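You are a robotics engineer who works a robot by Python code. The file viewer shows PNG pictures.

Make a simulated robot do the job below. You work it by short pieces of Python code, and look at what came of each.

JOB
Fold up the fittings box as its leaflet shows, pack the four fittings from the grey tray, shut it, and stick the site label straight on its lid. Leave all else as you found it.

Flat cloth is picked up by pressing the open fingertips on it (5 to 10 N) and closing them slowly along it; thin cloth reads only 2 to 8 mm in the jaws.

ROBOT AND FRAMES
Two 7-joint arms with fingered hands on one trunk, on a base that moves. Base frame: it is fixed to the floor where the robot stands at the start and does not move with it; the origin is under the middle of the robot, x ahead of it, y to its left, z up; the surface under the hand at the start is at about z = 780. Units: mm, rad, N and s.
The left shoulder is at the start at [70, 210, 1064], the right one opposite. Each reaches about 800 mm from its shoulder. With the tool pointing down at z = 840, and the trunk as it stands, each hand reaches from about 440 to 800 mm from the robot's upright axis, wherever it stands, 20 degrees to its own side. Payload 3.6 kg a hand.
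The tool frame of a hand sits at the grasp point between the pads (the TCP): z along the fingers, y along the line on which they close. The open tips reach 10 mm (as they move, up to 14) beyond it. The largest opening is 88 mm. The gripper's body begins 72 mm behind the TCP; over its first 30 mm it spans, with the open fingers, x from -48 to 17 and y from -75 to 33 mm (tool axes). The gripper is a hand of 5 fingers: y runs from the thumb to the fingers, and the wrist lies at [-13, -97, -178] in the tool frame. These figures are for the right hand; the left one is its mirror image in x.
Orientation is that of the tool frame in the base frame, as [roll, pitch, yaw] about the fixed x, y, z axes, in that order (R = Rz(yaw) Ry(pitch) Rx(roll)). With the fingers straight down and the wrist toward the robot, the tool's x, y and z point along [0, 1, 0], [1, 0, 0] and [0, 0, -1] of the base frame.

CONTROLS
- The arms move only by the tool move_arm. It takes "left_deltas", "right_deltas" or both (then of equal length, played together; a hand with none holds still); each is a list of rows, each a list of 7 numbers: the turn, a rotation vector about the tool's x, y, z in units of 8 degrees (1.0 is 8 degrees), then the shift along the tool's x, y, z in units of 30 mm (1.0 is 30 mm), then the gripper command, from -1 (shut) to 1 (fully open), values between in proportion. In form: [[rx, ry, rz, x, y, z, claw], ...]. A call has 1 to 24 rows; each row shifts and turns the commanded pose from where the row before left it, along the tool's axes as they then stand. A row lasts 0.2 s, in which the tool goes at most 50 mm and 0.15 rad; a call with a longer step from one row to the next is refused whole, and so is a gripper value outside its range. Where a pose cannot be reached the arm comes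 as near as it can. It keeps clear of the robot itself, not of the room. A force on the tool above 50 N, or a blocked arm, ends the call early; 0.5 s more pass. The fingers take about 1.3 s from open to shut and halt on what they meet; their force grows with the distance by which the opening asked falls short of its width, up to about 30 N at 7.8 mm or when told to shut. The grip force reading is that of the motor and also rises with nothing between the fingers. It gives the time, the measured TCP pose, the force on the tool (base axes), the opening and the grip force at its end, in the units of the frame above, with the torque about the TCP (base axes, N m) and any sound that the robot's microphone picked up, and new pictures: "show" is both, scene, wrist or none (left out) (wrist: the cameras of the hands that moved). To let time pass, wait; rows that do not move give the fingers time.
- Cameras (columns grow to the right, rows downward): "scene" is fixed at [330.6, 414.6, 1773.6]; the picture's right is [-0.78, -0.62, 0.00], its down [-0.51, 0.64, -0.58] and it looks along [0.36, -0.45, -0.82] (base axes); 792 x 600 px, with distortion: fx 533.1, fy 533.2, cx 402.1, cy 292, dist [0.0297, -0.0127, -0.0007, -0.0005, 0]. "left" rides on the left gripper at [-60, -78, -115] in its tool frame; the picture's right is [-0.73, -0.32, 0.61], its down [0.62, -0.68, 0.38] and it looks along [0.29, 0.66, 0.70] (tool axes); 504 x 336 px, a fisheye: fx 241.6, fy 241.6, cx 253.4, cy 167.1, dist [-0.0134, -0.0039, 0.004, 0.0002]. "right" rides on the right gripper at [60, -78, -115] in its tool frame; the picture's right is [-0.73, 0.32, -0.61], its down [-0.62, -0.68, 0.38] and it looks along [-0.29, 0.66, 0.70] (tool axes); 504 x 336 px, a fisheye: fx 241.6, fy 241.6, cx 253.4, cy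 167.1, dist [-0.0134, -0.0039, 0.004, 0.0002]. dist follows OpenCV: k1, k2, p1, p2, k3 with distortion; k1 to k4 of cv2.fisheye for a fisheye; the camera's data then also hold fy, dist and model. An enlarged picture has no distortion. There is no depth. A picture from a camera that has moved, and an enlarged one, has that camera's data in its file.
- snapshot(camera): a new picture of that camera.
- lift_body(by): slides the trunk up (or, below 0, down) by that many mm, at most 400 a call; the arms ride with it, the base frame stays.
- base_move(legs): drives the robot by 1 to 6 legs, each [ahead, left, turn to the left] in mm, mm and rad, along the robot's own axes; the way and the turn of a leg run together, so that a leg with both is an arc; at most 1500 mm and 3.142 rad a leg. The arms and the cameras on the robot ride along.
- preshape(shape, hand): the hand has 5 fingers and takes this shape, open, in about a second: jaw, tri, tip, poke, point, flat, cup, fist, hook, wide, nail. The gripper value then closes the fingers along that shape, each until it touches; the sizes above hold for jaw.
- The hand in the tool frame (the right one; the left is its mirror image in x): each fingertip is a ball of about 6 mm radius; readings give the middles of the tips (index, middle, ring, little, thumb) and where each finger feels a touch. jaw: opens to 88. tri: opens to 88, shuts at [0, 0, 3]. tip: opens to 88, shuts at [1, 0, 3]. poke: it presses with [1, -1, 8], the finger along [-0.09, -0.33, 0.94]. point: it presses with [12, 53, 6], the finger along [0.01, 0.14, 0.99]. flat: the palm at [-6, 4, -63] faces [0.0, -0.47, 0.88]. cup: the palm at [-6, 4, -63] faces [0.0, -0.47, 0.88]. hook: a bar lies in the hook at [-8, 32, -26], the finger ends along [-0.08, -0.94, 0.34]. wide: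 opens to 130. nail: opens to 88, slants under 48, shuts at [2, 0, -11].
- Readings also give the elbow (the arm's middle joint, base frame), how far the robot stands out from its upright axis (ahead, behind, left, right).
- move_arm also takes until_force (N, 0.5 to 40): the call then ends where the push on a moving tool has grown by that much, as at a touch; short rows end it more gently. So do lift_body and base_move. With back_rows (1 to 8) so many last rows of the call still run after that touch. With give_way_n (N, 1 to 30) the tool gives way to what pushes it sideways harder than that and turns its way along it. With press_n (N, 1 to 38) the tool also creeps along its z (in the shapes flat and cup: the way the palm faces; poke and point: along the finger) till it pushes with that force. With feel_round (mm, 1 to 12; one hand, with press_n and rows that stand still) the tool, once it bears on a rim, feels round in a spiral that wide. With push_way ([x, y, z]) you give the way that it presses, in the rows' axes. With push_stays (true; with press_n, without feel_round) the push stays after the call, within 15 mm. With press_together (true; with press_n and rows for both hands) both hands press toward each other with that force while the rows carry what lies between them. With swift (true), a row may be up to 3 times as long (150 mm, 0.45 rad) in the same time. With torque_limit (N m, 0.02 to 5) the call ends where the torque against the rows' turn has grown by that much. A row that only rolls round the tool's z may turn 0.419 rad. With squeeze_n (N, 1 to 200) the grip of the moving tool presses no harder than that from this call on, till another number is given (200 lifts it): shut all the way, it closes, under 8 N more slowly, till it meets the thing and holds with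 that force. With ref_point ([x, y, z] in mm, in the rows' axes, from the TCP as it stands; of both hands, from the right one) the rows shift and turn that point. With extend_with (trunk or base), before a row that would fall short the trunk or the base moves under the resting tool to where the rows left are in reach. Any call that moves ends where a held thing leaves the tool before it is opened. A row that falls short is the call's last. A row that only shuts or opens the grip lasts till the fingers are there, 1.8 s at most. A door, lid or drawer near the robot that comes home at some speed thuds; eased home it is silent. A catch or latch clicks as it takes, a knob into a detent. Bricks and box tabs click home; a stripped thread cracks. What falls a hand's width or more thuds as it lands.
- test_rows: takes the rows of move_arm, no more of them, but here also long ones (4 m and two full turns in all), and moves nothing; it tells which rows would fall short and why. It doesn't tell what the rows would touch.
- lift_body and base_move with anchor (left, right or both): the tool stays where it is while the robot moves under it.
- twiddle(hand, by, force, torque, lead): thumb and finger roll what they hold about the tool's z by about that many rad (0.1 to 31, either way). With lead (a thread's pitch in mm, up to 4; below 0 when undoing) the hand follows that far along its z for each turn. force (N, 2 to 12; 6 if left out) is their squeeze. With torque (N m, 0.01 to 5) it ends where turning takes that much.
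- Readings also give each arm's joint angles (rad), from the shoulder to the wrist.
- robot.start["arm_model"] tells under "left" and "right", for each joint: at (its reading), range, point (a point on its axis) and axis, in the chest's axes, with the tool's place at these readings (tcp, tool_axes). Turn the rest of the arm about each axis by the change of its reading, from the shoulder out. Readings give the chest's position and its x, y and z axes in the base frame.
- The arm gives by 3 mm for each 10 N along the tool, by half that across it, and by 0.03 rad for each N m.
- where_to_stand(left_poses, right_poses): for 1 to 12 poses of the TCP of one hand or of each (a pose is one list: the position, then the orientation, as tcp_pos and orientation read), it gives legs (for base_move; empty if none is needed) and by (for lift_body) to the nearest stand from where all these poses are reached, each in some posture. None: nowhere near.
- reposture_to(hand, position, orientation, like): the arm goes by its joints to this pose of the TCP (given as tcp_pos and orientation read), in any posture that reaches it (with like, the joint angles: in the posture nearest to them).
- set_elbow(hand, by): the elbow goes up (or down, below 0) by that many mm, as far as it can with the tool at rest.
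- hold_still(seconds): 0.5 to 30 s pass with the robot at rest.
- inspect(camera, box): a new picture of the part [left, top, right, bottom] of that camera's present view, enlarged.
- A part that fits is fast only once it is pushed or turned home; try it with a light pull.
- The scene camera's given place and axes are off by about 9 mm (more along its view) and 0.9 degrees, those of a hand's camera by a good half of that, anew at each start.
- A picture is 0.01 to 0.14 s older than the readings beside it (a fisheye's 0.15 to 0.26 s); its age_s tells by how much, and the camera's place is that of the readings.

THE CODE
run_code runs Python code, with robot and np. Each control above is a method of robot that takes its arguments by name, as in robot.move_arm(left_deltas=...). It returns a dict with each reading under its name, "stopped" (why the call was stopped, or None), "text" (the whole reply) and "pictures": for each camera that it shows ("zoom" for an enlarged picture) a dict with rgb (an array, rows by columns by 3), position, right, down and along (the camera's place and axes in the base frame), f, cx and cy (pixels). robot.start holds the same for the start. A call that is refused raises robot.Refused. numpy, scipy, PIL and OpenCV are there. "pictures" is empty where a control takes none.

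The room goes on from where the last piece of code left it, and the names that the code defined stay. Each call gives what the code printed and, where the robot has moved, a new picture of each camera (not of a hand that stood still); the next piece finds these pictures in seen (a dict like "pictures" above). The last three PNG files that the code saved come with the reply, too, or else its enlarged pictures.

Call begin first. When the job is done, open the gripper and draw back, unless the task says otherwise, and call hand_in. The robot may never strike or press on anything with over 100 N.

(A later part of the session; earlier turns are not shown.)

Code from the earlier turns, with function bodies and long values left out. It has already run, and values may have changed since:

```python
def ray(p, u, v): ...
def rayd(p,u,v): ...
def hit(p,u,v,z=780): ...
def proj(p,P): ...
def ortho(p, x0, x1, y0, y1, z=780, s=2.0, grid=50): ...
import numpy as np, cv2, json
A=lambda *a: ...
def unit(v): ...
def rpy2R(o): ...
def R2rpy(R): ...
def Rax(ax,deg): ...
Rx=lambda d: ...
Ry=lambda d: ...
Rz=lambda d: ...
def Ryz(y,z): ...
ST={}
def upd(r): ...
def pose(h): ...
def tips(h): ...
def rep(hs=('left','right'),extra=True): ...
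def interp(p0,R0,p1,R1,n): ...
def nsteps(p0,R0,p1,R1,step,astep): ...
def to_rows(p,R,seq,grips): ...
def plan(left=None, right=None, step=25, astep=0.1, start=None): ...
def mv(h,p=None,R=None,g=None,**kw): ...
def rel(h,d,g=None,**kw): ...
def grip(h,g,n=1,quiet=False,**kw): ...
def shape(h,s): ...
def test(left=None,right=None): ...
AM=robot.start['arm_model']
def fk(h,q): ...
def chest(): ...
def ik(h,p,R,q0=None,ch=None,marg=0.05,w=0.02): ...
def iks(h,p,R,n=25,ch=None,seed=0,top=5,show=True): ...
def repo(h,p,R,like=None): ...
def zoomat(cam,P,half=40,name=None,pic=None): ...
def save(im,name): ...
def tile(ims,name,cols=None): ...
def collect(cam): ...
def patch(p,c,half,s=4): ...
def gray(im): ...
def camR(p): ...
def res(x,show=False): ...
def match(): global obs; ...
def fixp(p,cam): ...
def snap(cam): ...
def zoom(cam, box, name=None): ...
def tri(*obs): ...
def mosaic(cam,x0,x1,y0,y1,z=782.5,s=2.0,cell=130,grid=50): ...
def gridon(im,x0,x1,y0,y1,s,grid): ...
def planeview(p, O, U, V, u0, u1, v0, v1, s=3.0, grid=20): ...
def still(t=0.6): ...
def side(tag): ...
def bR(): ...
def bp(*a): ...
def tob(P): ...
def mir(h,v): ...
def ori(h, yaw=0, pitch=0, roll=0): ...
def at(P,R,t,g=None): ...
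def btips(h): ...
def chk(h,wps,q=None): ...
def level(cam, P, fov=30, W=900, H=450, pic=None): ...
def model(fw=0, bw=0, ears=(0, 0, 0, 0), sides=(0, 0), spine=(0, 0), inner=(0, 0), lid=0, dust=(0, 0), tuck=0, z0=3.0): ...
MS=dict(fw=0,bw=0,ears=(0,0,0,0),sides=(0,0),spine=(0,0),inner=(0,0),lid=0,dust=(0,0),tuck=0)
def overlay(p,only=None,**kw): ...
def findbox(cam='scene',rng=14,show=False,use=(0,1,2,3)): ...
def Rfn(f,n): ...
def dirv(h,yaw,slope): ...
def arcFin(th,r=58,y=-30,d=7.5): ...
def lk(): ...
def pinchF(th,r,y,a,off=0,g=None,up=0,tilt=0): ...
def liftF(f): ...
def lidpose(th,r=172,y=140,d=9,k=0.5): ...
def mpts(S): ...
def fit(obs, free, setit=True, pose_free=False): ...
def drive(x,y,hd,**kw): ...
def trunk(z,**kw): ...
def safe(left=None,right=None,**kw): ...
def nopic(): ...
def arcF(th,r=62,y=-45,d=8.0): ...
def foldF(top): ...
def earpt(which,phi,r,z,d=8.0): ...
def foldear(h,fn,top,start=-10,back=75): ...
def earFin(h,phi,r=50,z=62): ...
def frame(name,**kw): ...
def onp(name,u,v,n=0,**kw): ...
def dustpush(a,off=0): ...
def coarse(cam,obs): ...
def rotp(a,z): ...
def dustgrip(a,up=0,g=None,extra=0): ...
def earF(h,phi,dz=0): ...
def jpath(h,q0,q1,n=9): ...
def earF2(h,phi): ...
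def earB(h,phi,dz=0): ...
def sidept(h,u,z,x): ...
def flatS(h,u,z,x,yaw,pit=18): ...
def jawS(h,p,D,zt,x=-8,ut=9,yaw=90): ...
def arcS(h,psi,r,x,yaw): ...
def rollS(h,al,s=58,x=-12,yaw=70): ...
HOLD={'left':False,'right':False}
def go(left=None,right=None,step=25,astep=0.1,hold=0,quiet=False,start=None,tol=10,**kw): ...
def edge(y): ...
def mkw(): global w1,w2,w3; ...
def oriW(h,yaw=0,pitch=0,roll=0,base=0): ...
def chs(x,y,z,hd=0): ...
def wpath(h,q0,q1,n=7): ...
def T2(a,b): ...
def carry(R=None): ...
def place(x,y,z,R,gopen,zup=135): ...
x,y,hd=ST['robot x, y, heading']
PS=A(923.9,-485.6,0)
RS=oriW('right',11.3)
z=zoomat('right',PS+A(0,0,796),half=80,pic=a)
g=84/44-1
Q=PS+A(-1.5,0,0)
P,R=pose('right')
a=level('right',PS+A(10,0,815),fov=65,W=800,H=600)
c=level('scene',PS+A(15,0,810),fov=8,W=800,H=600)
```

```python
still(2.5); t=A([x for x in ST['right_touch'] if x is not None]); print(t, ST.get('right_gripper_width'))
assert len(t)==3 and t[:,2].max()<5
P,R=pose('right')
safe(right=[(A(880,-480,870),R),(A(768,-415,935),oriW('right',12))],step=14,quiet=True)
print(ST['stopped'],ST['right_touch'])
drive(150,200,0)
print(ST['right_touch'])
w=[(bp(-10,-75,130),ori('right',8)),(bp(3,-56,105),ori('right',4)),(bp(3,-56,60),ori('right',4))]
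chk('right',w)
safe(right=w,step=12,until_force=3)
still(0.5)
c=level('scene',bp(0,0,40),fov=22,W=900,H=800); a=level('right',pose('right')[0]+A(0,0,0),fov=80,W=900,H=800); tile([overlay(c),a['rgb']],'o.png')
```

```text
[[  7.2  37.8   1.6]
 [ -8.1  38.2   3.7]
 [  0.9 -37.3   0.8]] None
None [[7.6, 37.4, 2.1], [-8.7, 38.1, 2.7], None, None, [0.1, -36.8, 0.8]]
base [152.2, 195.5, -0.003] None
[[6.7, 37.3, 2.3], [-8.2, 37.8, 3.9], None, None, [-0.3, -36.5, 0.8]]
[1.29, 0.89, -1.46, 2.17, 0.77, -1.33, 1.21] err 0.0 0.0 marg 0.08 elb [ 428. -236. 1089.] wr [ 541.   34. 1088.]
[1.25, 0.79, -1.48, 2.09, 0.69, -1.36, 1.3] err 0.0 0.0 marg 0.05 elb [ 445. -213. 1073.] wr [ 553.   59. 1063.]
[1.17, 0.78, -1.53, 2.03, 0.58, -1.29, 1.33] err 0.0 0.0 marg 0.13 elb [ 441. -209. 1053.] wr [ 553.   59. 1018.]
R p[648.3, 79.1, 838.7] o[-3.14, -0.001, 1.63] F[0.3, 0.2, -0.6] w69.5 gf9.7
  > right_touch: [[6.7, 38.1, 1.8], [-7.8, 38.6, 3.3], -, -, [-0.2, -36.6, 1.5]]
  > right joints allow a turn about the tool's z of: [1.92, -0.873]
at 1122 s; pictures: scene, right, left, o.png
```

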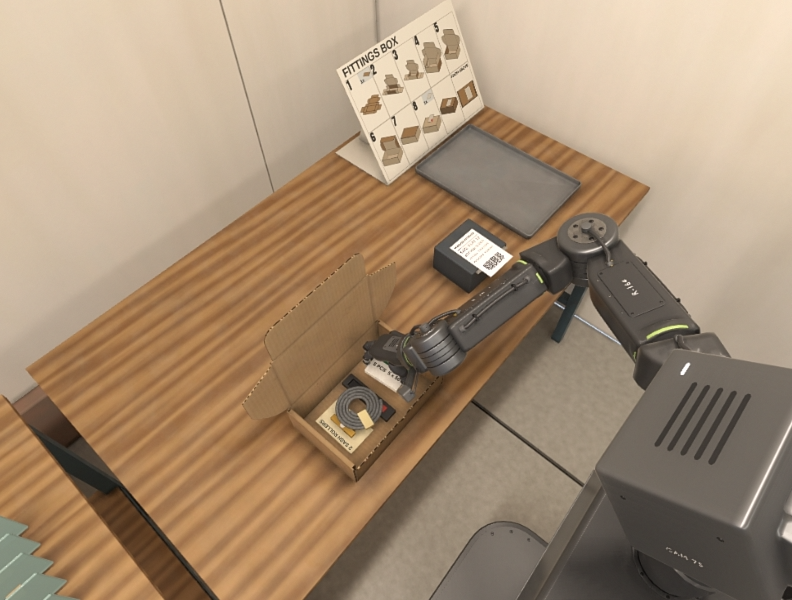

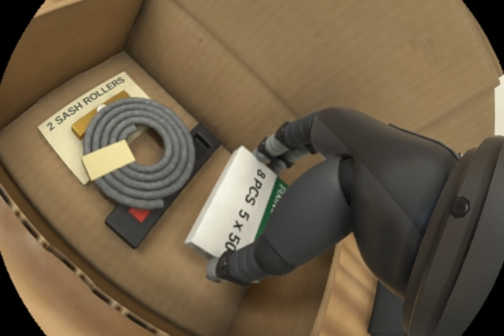

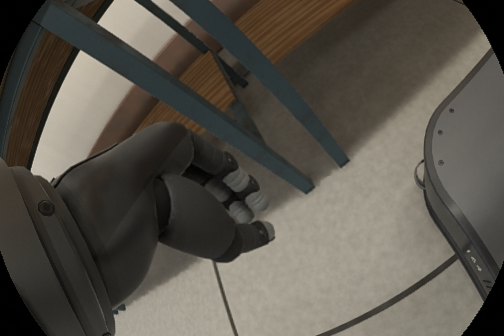

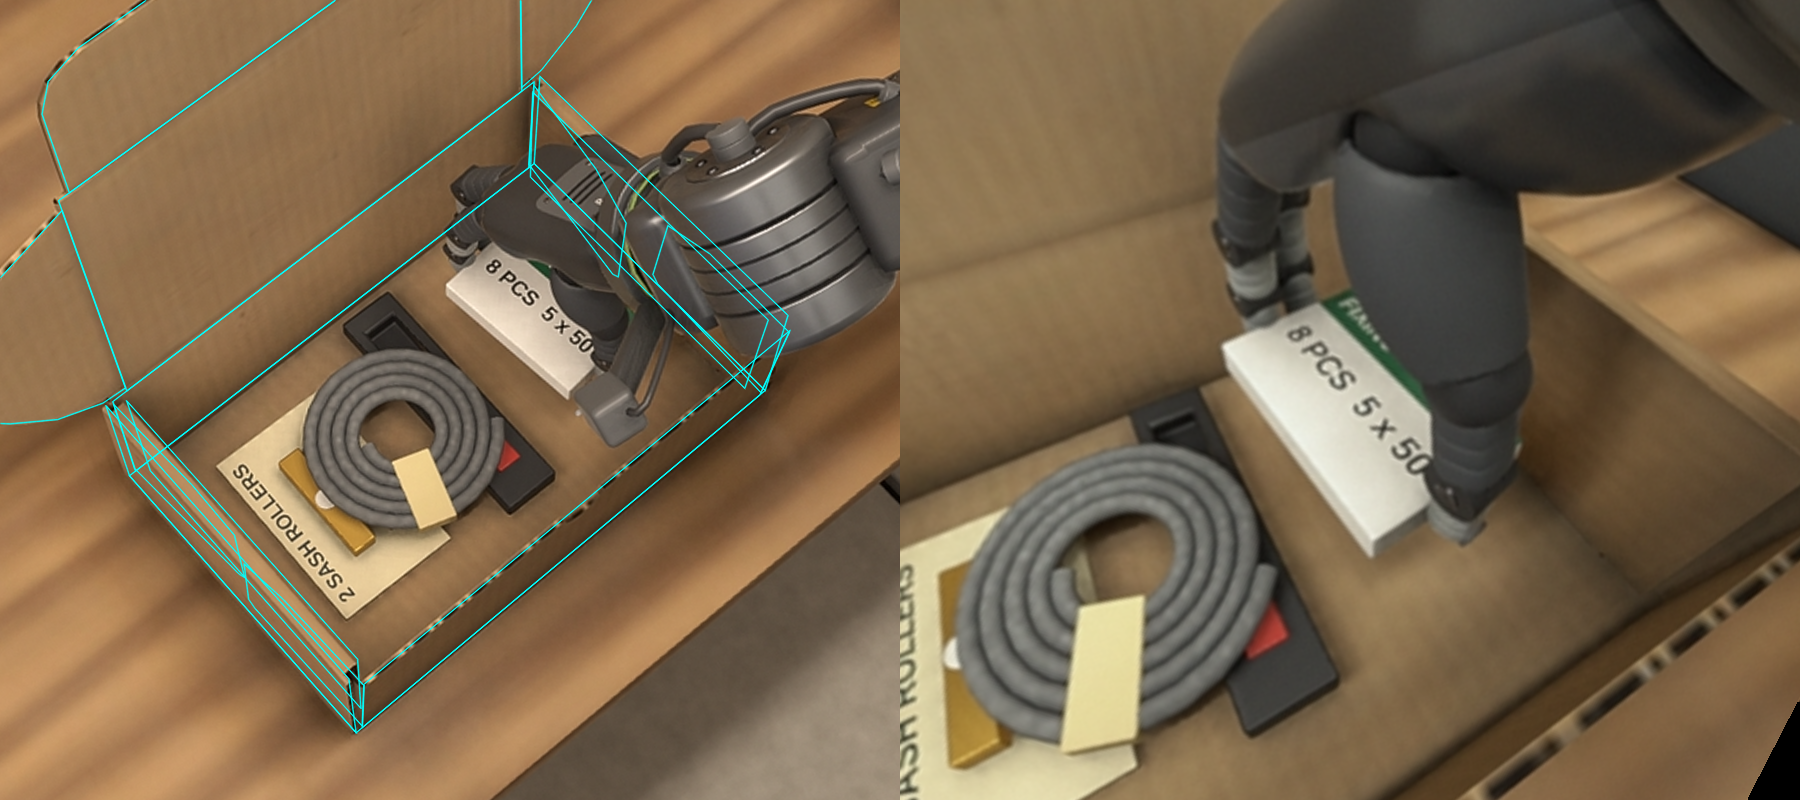

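```python
R=ori('right',3)
go(right=[(bp(4,-56,24),R)],step=8,until_force=2.5,quiet=True)
go(right=[(bp(4,-56,11),R)],step=1.5,until_force=2.0)
print(tob(pose('right')[0]))
HOLD['right']=False
grip('right',84/44-1,n=2)
P,R=pose('right')
go(right=[(P+A(0,0,25),R)],step=5,quiet=True)
go(right=[(bp(-5,-60,110),R)],step=15,quiet=True)
x,y,hd=ST['robot x, y, heading']
safe(right=[(A(x+470,y-260,950),oriW('right',20))],quiet=True)
still(0.6)
c=level('scene',bp(0,0,80),fov=28,W=1000,H=1000); save(overlay(c),'o.png')
```

```text
R p[649.9, 77.8, 792.7] o[-3.14, 0.0, 1.606] F[-0.1, 1.1, 0.3] w69.8 gf10.2
  stopped: stopped in row 11 (right hand): the force on the tool changed by as much as was asked; the commanded pose now lies on the row's line, as far along as the tool got
  > right_touch: [[7.3, 38.0, 1.9], [-6.9, 37.9, 3.1], -, -, [0.4, -36.5, 1.4]]
  > right joints allow a turn about the tool's z of: [2.094, -0.873]
  > stopped in row 11 (right hand): the force on the tool changed by as much as was asked; the commanded pose now lies on the row's line, as far along as the tool got
[  3.79 -55.7   12.7 ]
R p[649.4, 78.0, 792.3] o[-3.137, 0.001, 1.606] F[-0.8, 0.0, -1.6] w81.0 gf0.1
  > left_mean force: [-0.15, -0.11, -0.11]
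  > right_mean force: [-0.19, 0.0, -0.03]
  > right joints allow a turn about the tool's z of: [2.094, -0.873]
at 1134 s; pictures: scene, right, o.png
```

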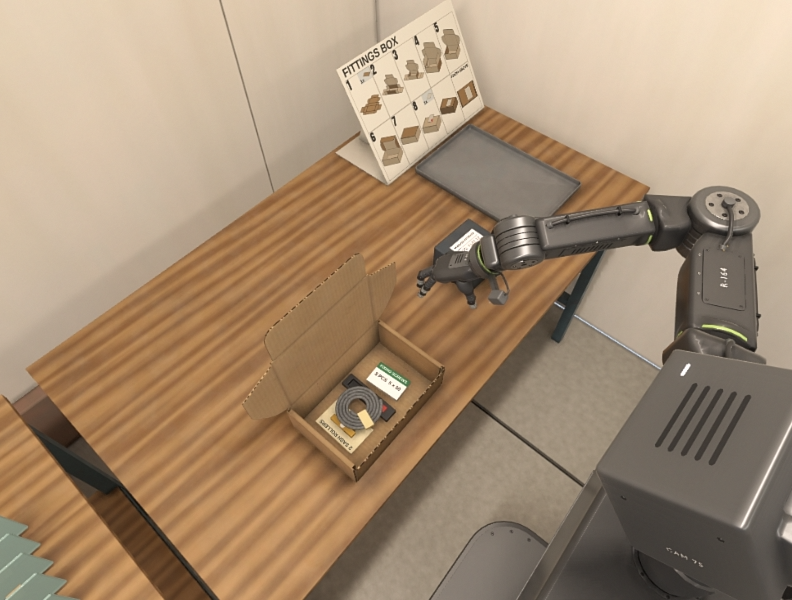

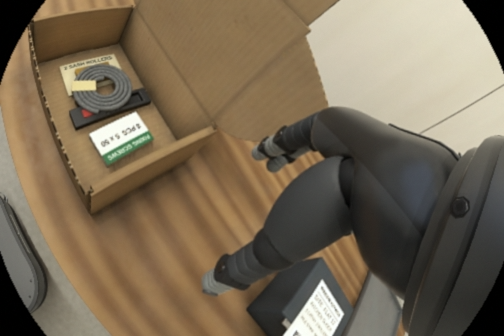

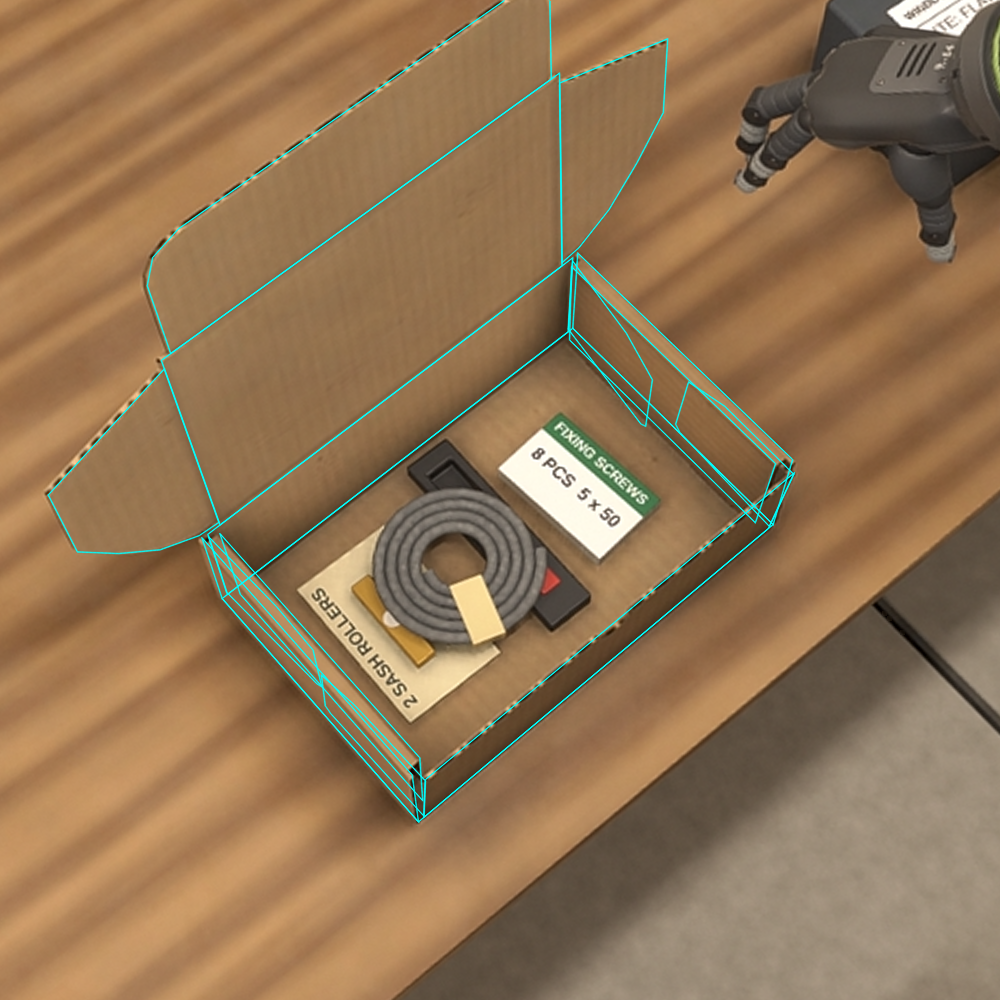

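```python
TIP=A(1,0,3)
def tuckw(tau,dl,pit,u=58,g=None):
    o,F=frame('tuck',lid=dl,tuck=tau); return at(o+F[:,0]*u,ori('right',0,pit),TIP,g)
L0=MS['lid']
wt=[tuckw(t,np.interp(t,[0,95],[L0,8]),np.interp(t,[0,20,60,95],[8,30,68,85])) for t in (0,10,20,30,45,60,75,85,95)]
rg=A(AM['right']['range'])
for cx,cy,cz in [(100,250,1180),(60,250,1120),(60,300,1150),(100,330,1100)]:
    print(cx,cy,cz); q=A(1.4,0.9,-1.7,1.66,1.0,-0.8,0.6)
    for p,R,_ in [tuckw(0,L0,8,100)]+wt[::2]:
        q,e,ea,P=ik('right',p,R,q,ch=(A(cx,cy,cz),np.eye(3)))
        print(np.round(tob(p)),np.round(q,2),round(e,1),round(np.minimum(q-rg[:,0],rg[:,1]-q).min(),2),np.round(P[3]))
```

```text
100 250 1180
[ 93.  -1. 340.] [ 1.77  0.58 -1.54  1.54  1.07 -1.28  1.04] 0.0 0.13 [ 435. -102. 1236.]
[ 91.  -1. 298.] [ 1.7   0.6  -1.57  1.59  1.   -1.24  1.1 ] 0.0 0.18 [ 435. -108. 1217.]
[ 61.  -1. 294.] [ 1.58  0.74 -1.59  1.98  0.42 -1.27  1.46] 0.0 0.14 [ 413. -145. 1184.]
[ 29.  -1. 278.] [ 1.15  0.79 -1.44  2.17 -0.34 -1.36  1.55] 0.0 0.05 [ 385. -157. 1088.]
[  4.  -1. 246.] [ 0.85  0.75 -1.45  2.05 -1.06 -1.36  1.76] 0.0 0.05 [ 353. -149. 1023.]
[ -1.  -1. 223.] [ 0.71  0.7  -1.4   1.88 -1.37 -1.36  1.91] 0.0 0.05 [ 336. -134.  991.]
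60 250 1120
[ 93.  -1. 340.] [ 1.86  0.44 -1.52  1.22  1.19 -1.28  0.83] 0.0 0.14 [ 405.  -64. 1204.]
[ 91.  -1. 298.] [ 1.79  0.48 -1.55  1.31  1.13 -1.23  0.91] 0.0 0.18 [ 406.  -75. 1185.]
[ 61.  -1. 294.] [ 1.69  0.67 -1.54  1.79  0.58 -1.21  1.31] 0.0 0.21 [ 384. -128. 1153.]
[ 29.  -1. 278.] [ 1.5   0.76 -1.61  2.06 -0.11 -1.31  1.63] 0.0 0.1 [ 369. -150. 1103.]
[  4.  -1. 246.] [ 1.14  0.75 -1.55  2.03 -0.83 -1.36  1.77] 0.0 0.05 [ 349. -148. 1019.]
[ -1.  -1. 223.] [ 0.97  0.71 -1.49  1.9  -1.15 -1.36  1.89] 0.0 0.05 [ 336. -137.  980.]
60 300 1150
[ 93.  -1. 340.] [ 1.8   0.58 -1.53  1.31  1.17 -1.22  0.8 ] 0.0 0.2 [ 392.  -53. 1215.]
[ 91.  -1. 298.] [ 1.74  0.61 -1.55  1.38  1.11 -1.16  0.87] 0.0 0.25 [ 392.  -61. 1197.]
[ 61.  -1. 294.] [ 1.6   0.81 -1.52  1.83  0.53 -1.11  1.28] 0.0 0.3 [ 359. -112. 1159.]
[ 29.  -1. 278.] [ 1.37  0.91 -1.55  2.07 -0.22 -1.18  1.64] 0.0 0.23 [ 335. -134. 1109.]
[  4.  -1. 246.] [ 1.18  0.88 -1.69  2.   -0.89 -1.35  1.96] 0.0 0.06 [ 328. -127. 1065.]
[ -1.  -1. 223.] [ 0.95  0.82 -1.55  1.86 -1.22 -1.36  2.06] 0.0 0.05 [ 315. -114. 1017.]
100 330 1100
[ 93.  -1. 340.] [ 1.9   0.7  -1.49  1.45  1.24 -1.32  0.78] 0.0 0.09 [ 406.  -55. 1185.]
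[ 91.  -1. 298.] [ 1.83  0.74 -1.52  1.54  1.18 -1.27  0.85] 0.0 0.14 [ 404.  -66. 1166.]
[ 61.  -1. 294.] [ 1.72  0.95 -1.49  1.98  0.67 -1.17  1.21] 0.0 0.24 [ 366. -113. 1132.]
[ 29.  -1. 278.] [ 1.48  1.08 -1.53  2.26 -0.07 -1.19  1.58] 0.0 0.22 [ 337. -136. 1087.]
[  4.  -1. 246.] [ 1.25  1.07 -1.67  2.24 -0.82 -1.34  1.89] 0.0 0.08 [ 331. -135. 1044.]
[ -1.  -1. 223.] [ 0.99  1.02 -1.54  2.12 -1.15 -1.36  1.98] 0.0 0.05 [ 324. -125. 1000.]
at 1134 s; pictures: none, as the robot has not moved
```

```python
drive(40,330,0)
trunk(1160)
shape('right','tip')
g=30/44-1
wt=[tuckw(t,np.interp(t,[0,95],[L0,8]),np.interp(t,[0,20,60,95],[8,28,62,78])) for t in (0,10,20,30,45,60,75,85,95)]
up=tuckw(0,L0,8,100,g)
w=[(bp(-90,-30,330),ori('right',0,25),g),(bp(20,0,350),ori('right',0,12),g),up]
chk('right',w+wt)
safe(right=w)
still(0.6)
a=level('right',bp(88,0,290),fov=80,W=900,H=700); c=level('scene',bp(88,0,280),fov=24,W=900,H=700)
tile([overlay(a),overlay(c)],'o.png'); print(btips('right'))
```

```text
base [38.0, 334.8, 0.003] None
chest [39.7, 332.8, 1158.7] None
[1.78, 1.21, -1.53, 2.31, 0.79, -1.25, 1.24] err 0.0 0.0 marg 0.17 elb [ 241. -153. 1188.] wr [ 393.   94. 1230.]
[1.8, 0.81, -1.5, 1.67, 1.09, -1.25, 0.93] err 0.0 0.0 marg 0.16 elb [ 334.  -79. 1214.] wr [ 535.  122. 1284.]
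[1.76, 0.59, -1.49, 1.2, 1.18, -1.17, 0.68] err 0.0 0.0 marg 0.24 elb [ 373.  -23. 1213.] wr [ 619.  120. 1282.]
[1.7, 0.63, -1.52, 1.27, 1.12, -1.11, 0.75] err 0.0 0.0 marg 0.3 elb [ 371.  -32. 1194.] wr [ 617.  120. 1240.]
[1.65, 0.75, -1.51, 1.53, 0.88, -1.05, 0.97] err 0.0 0.0 marg 0.37 elb [ 351.  -64. 1181.] wr [ 575.  121. 1216.]
[1.58, 0.84, -1.49, 1.73, 0.6, -1.02, 1.17] err 0.0 0.0 marg 0.4 elb [ 334.  -86. 1162.] wr [ 539.  121. 1186.]
[1.49, 0.91, -1.48, 1.87, 0.33, -1.01, 1.33] err 0.0 0.0 marg 0.4 elb [ 320. -100. 1144.] wr [ 511.  121. 1155.]
[1.33, 0.96, -1.47, 1.99, -0.1, -1.03, 1.57] err 0.0 0.0 marg 0.38 elb [ 302. -112. 1115.] wr [ 478.  122. 1101.]
[1.19, 0.97, -1.5, 2.01, -0.55, -1.1, 1.8] err 0.0 0.0 marg 0.32 elb [ 291. -114. 1087.] wr [ 459.  122. 1041.]
[1.1, 0.96, -1.53, 1.98, -0.79, -1.16, 1.93] err 0.0 0.0 marg 0.25 elb [ 287. -111. 1070.] wr [ 450.  122. 1000.]
[1.06, 0.94, -1.55, 1.93, -0.94, -1.21, 2.02] err 0.0 0.0 marg 0.21 elb [ 287. -106. 1059.] wr [449. 122. 973.]
[1.02, 0.9, -1.58, 1.86, -1.07, -1.26, 2.1] err 0.0 0.0 marg 0.15 elb [ 289.  -99. 1047.] wr [451. 122. 945.]
R p[740.6, 130.9, 1119.9] o[3.0, -0.005, 1.562] F[-0.9, -1.1, 0.4] w30.0 gf0.0
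  > right joints allow a turn about the tool's z of: [1.222, -1.047]
[[115.4  -1.5 338.8]
 [ 85.7  -9.  378.3]
 [ 81.8 -22.5 384.5]
 [ 80.2 -33.  389.6]
 [ 73.5  -1.8 333.6]]
at 1142 s; pictures: scene, right, left, o.png
```

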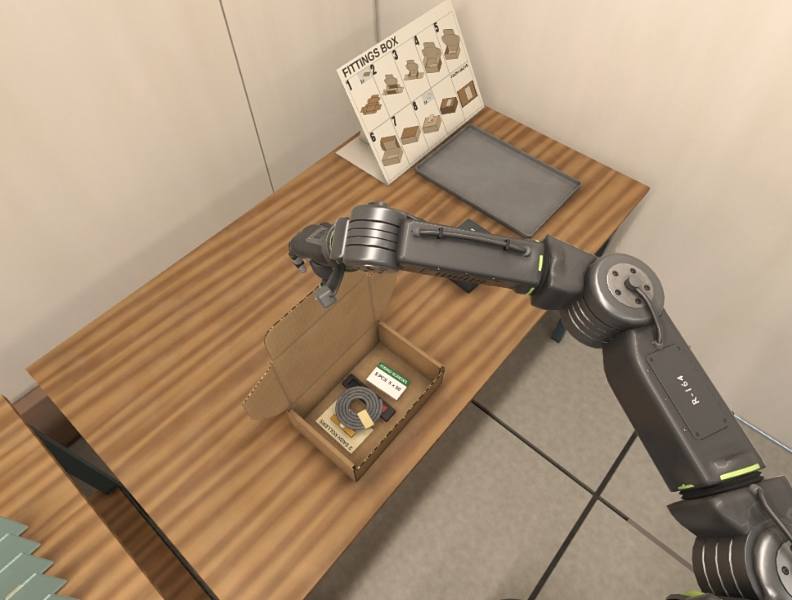

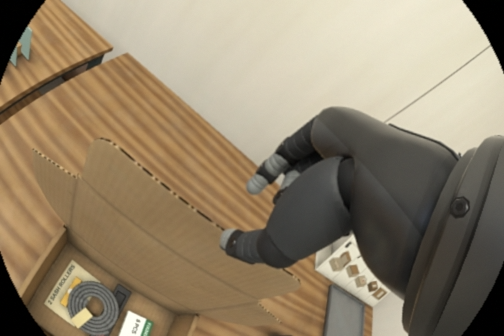

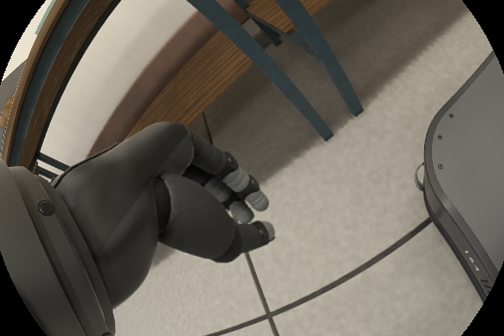

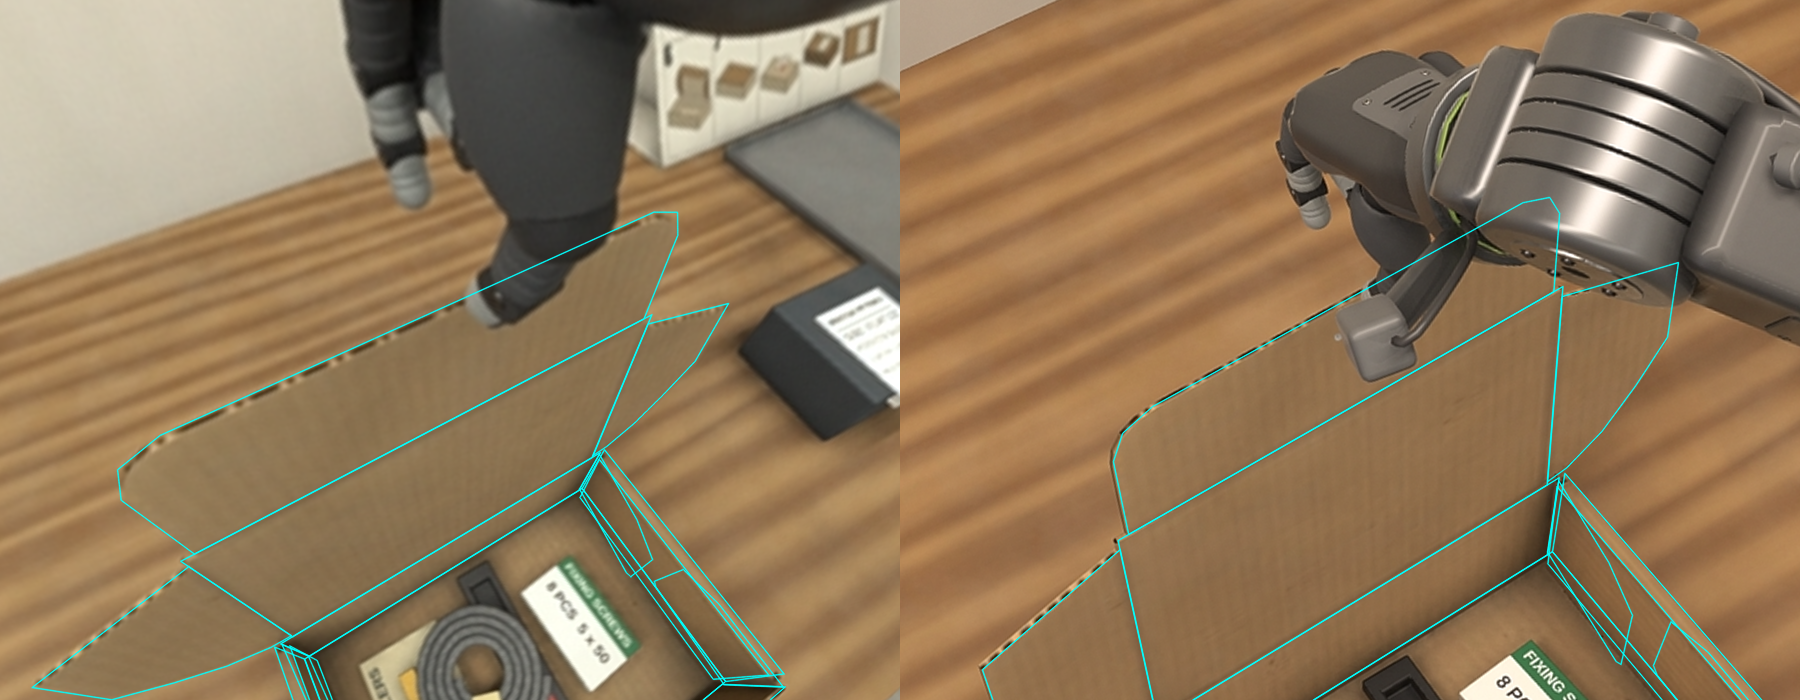

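```python
go(right=[(wt[0][0],wt[0][1],g)],step=8,until_force=2,quiet=True)
grip('right',-1,n=3,squeeze_n=20)
HOLD['right']=True
def mf(h='right'):
    still(0.6); return np.round(A(ST[h+'_mean force']),2)
print(mf())
for w_ in wt[1:4]:
    go(right=[w_],step=4,astep=0.05,until_force=12,quiet=True); print(mf(), ST['right_touch'])
c=level('scene',bp(30,0,170),fov=30,W=900,H=900); a=level('right',bp(70,0,200),fov=100,W=900,H=900)
tile([overlay(c,tuck=30,lid=np.interp(30,[0,95],[L0,8])),overlay(a,tuck=30,lid=np.interp(30,[0,95],[L0,8]))],'o.png')
```

```text
R p[736.4, 132.0, 1076.4] o[3.005, 0.001, 1.56] F[0.9, -0.2, -0.5] w0.6 gf20.0
  > left_mean force: [-0.08, -0.02, -0.18]
  > right_mean force: [-0.02, -0.16, 0.0]
  > right_touch: [[1.8, 0.2, 2.4], -, -, -, [0.0, -2.9, 1.7]]
  > right joints allow a turn about the tool's z of: [1.222, -1.222]
[-0.14 -0.07 -0.01]
[ 0.03 -0.17 -0.02] [[1.9, -0.2, 1.8], None, None, None, [0.4, -3.6, 2.3]]
[-0.03 -0.41  2.39] [[1.6, 0.7, 1.9], None, None, None, [0.5, -2.8, 1.9]]
[-0.85 -1.21  5.74] [[2.6, 2.3, 2.3], None, None, None, [0.3, -2.0, 3.1]]
at 1153 s; pictures: scene, right, o.png
```

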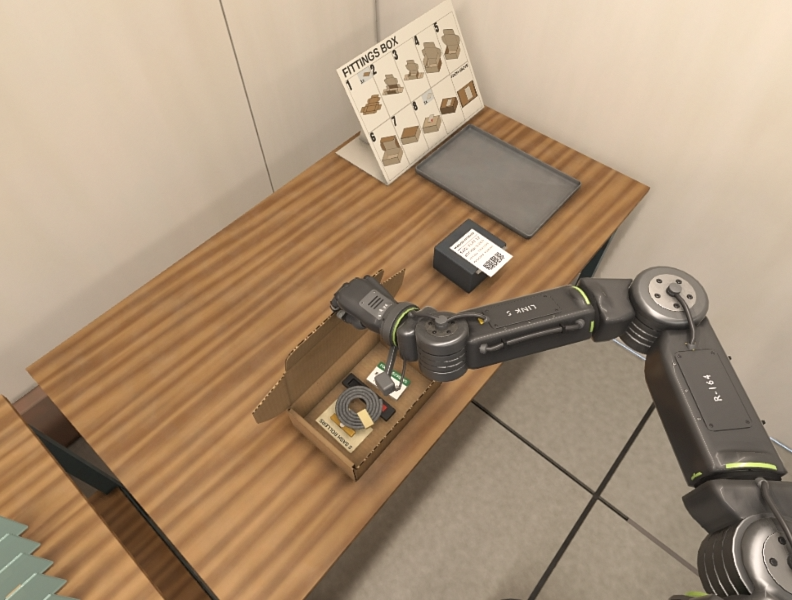

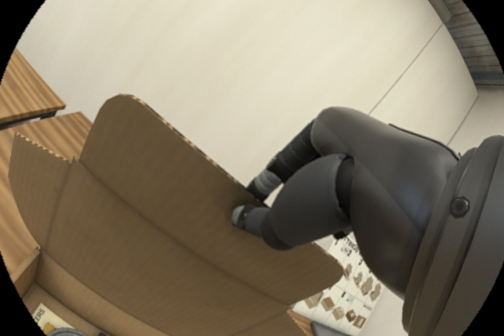

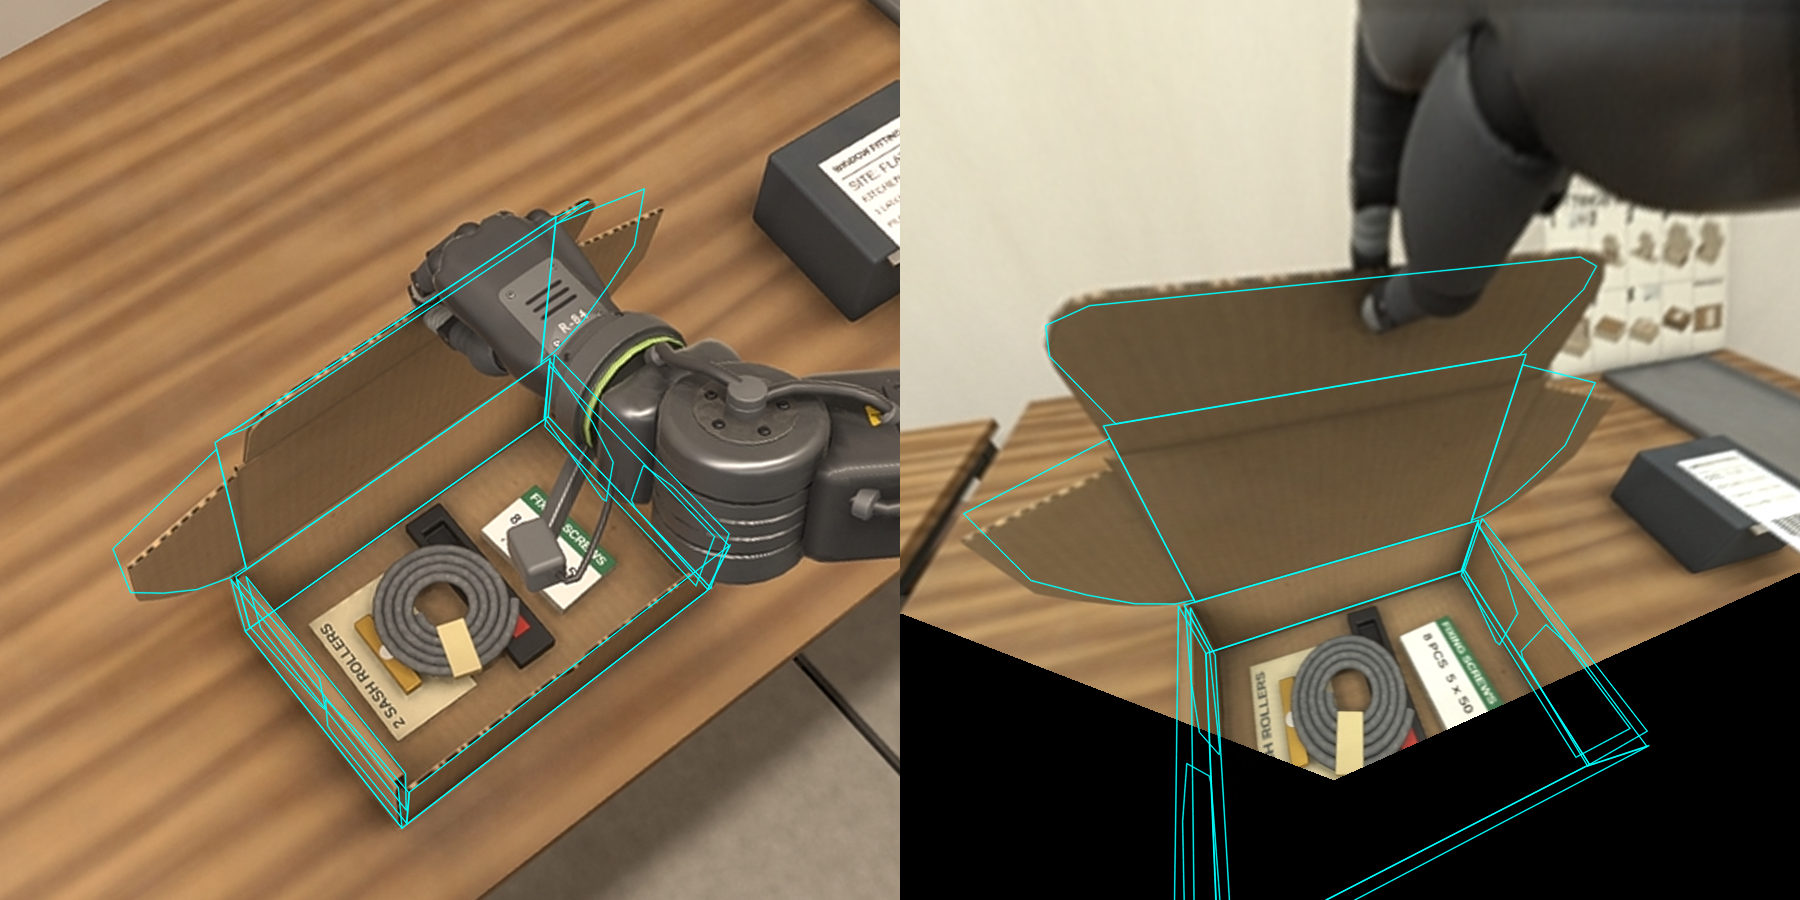

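```python
fit([(c,236,467,'lid',2),(c,128,568,'dL',5),(c,662,208,'dR',5),(a,203,460,'lid',2),(a,62,541,'dL',5),(a,712,400,'dR',5)],['lid','dust0','dust1'])
def pinchpt(h='right'):
    t=A([x for x in ST[h+'_touch'] if x is not None]).mean(0); P,R=pose(h); return P+R@t
def tuckang():
    o,F=frame('tuck',tuck=0); d=(pinchpt()-o)@F; return np.degrees(np.arctan2(d[2],d[0])), np.hypot(d[0],d[2])
print(tuckang(), ST['right_torque'] if 'right_torque' in ST else [k for k in ST if 'tor' in k])
MS['tuck']=tuckang()[0]
tile([overlay(c),overlay(a)],'o.png')
```

```text
{'lid': 7.6, 'dust0': 0.3, 'dust1': 1.3} res [1.6 0.5 0.9 3.  3.6 2.6]
(np.float64(3.520079508649269), np.float64(54.821031184061106)) []
at 1153 s; pictures: o.png
```

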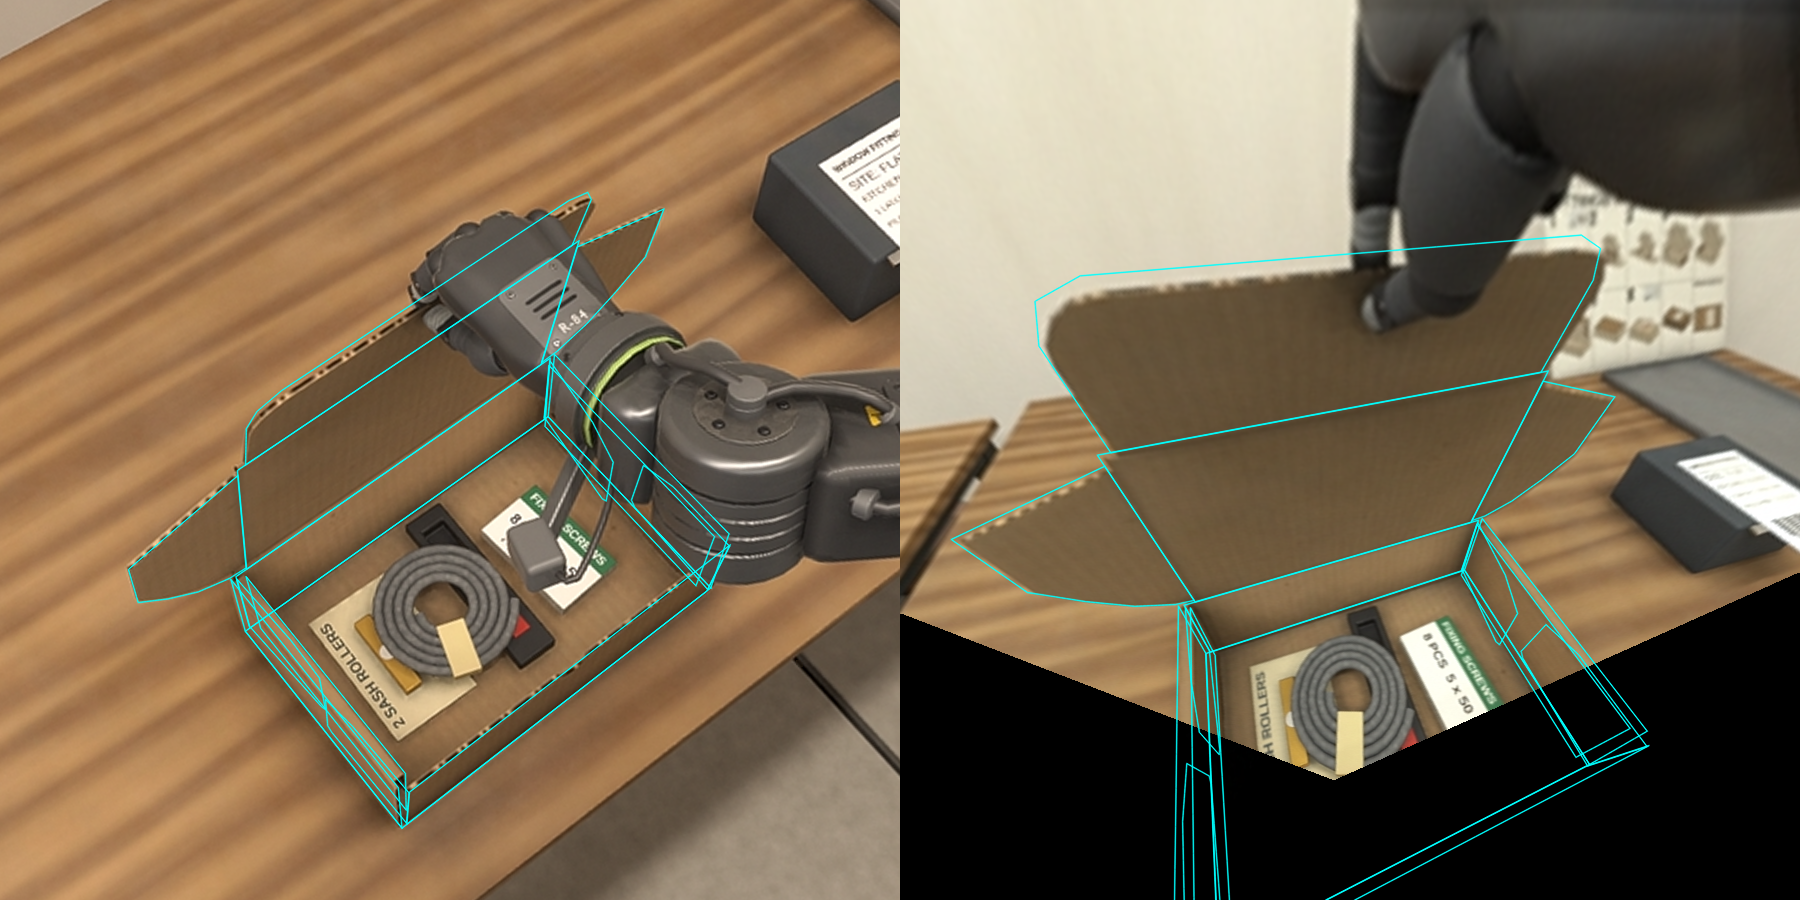

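```python
wt=[tuckw(t,np.interp(t,[0,95],[L0,8]),np.interp(t,[0,20,60,95],[8,30,64,78]),u=55) for t in (0,10,20,30,38,46,60,75,85,95)]
grip('right',-1,n=1,squeeze_n=30,quiet=True)
for w_ in wt[4:6]:
    go(right=[w_],step=3,astep=0.05,until_force=14,quiet=True); print(mf(), ST['right_touch'])
c=level('scene',bp(30,0,170),fov=30,W=900,H=900); a=level('right',bp(70,0,200),fov=100,W=900,H=900)
kw=dict(tuck=46,lid=np.interp(46,[0,95],[L0,8]))
tile([overlay(c,**kw),overlay(a,**kw)],'o.png')
```

```text
[-1.8   0.17 11.32] [[1.3, 3.9, 1.4], None, None, None, [0.2, 1.2, 1.1]]
[-3.63  2.45 16.36] [[1.5, 5.9, 3.3], None, None, None, [0.4, 4.0, -0.1]]
at 1158 s; pictures: scene, right, o.png
```

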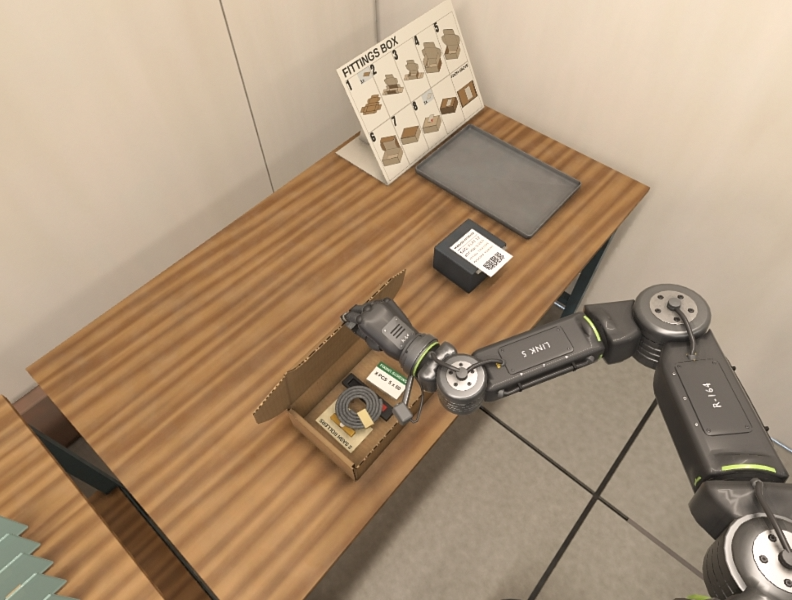

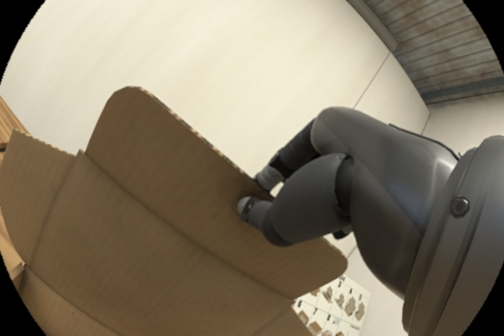

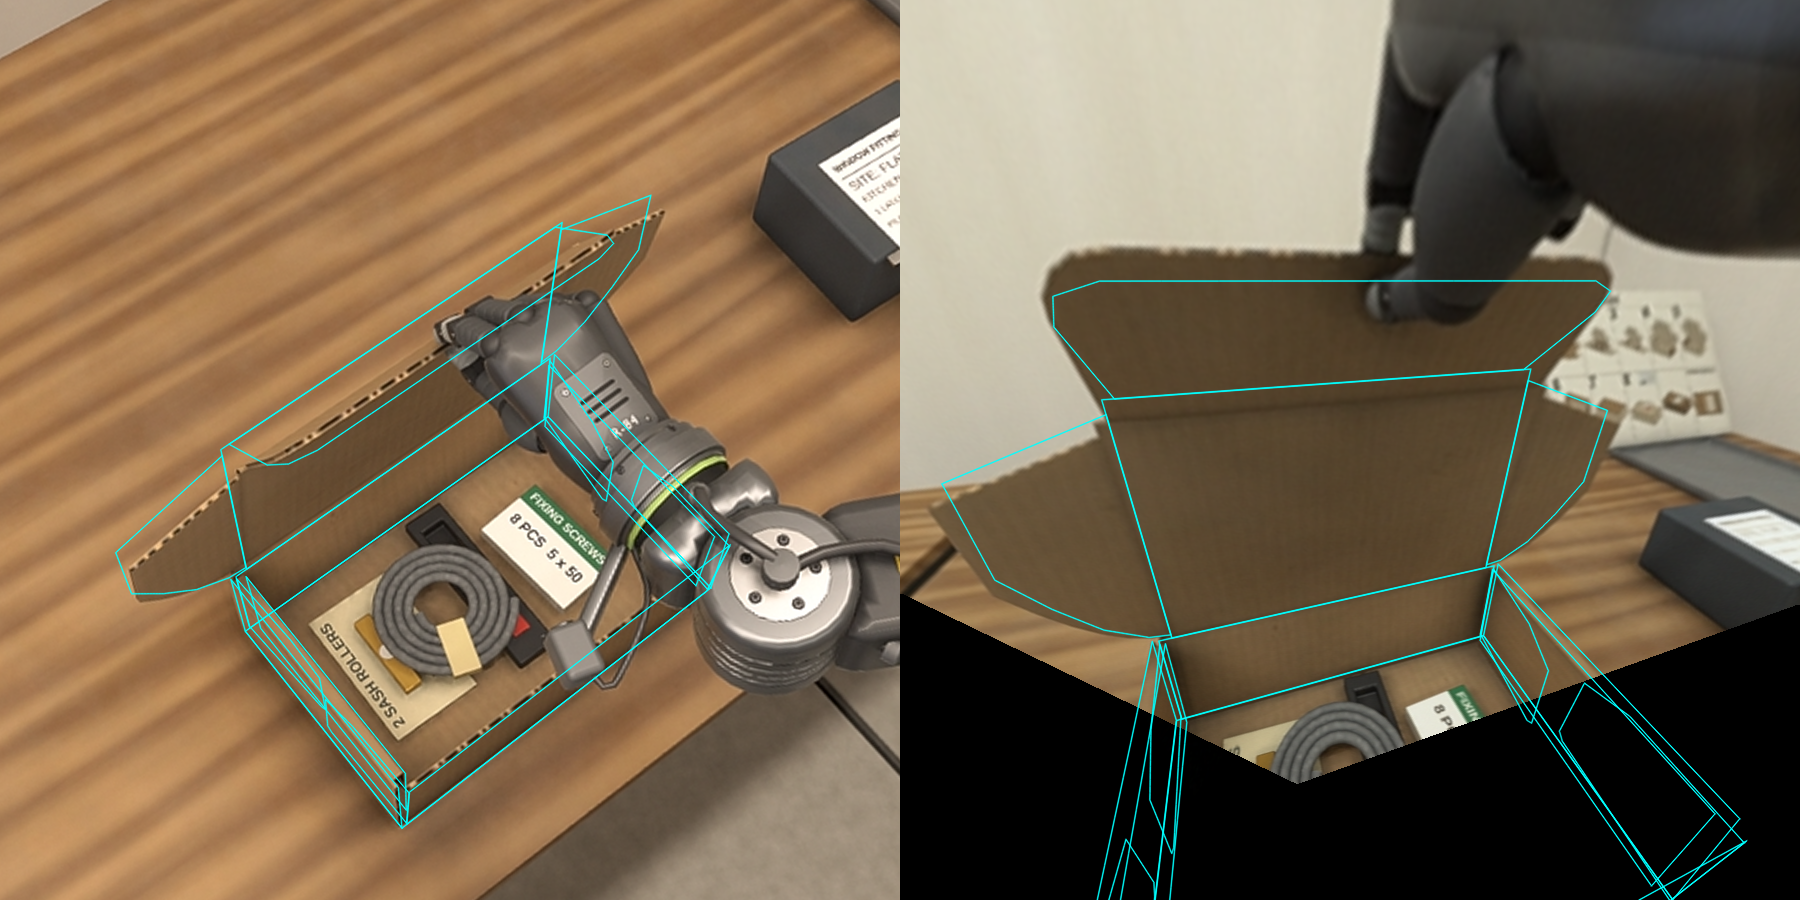

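```python
w50=tuckw(52,3,57,u=55)
for w_ in [w50]+wt[6:8]:
    go(right=[w_],step=2.5,astep=0.05,until_force=8,quiet=True); print(mf(), ST['right_touch'])
c=level('scene',bp(30,0,170),fov=30,W=900,H=900); a=level('right',bp(70,0,200),fov=100,W=900,H=900)
kw=dict(tuck=75,lid=np.interp(75,[0,95],[L0,8]))
tile([overlay(c,**kw),overlay(a,**kw)],'o.png')
```

```text
[-1.38  3.75  8.34] [[1.4, 4.6, 2.8], None, None, None, [0.2, 2.4, 0.6]]
[-0.73  2.07  5.16] [[1.0, 3.8, 3.3], None, None, None, [0.1, 1.0, 1.1]]
[-1.67  0.53  5.72] [[0.4, 3.5, 2.5], None, None, None, [0.2, -0.1, -0.5]]
at 1165 s; pictures: scene, right, o.png
```

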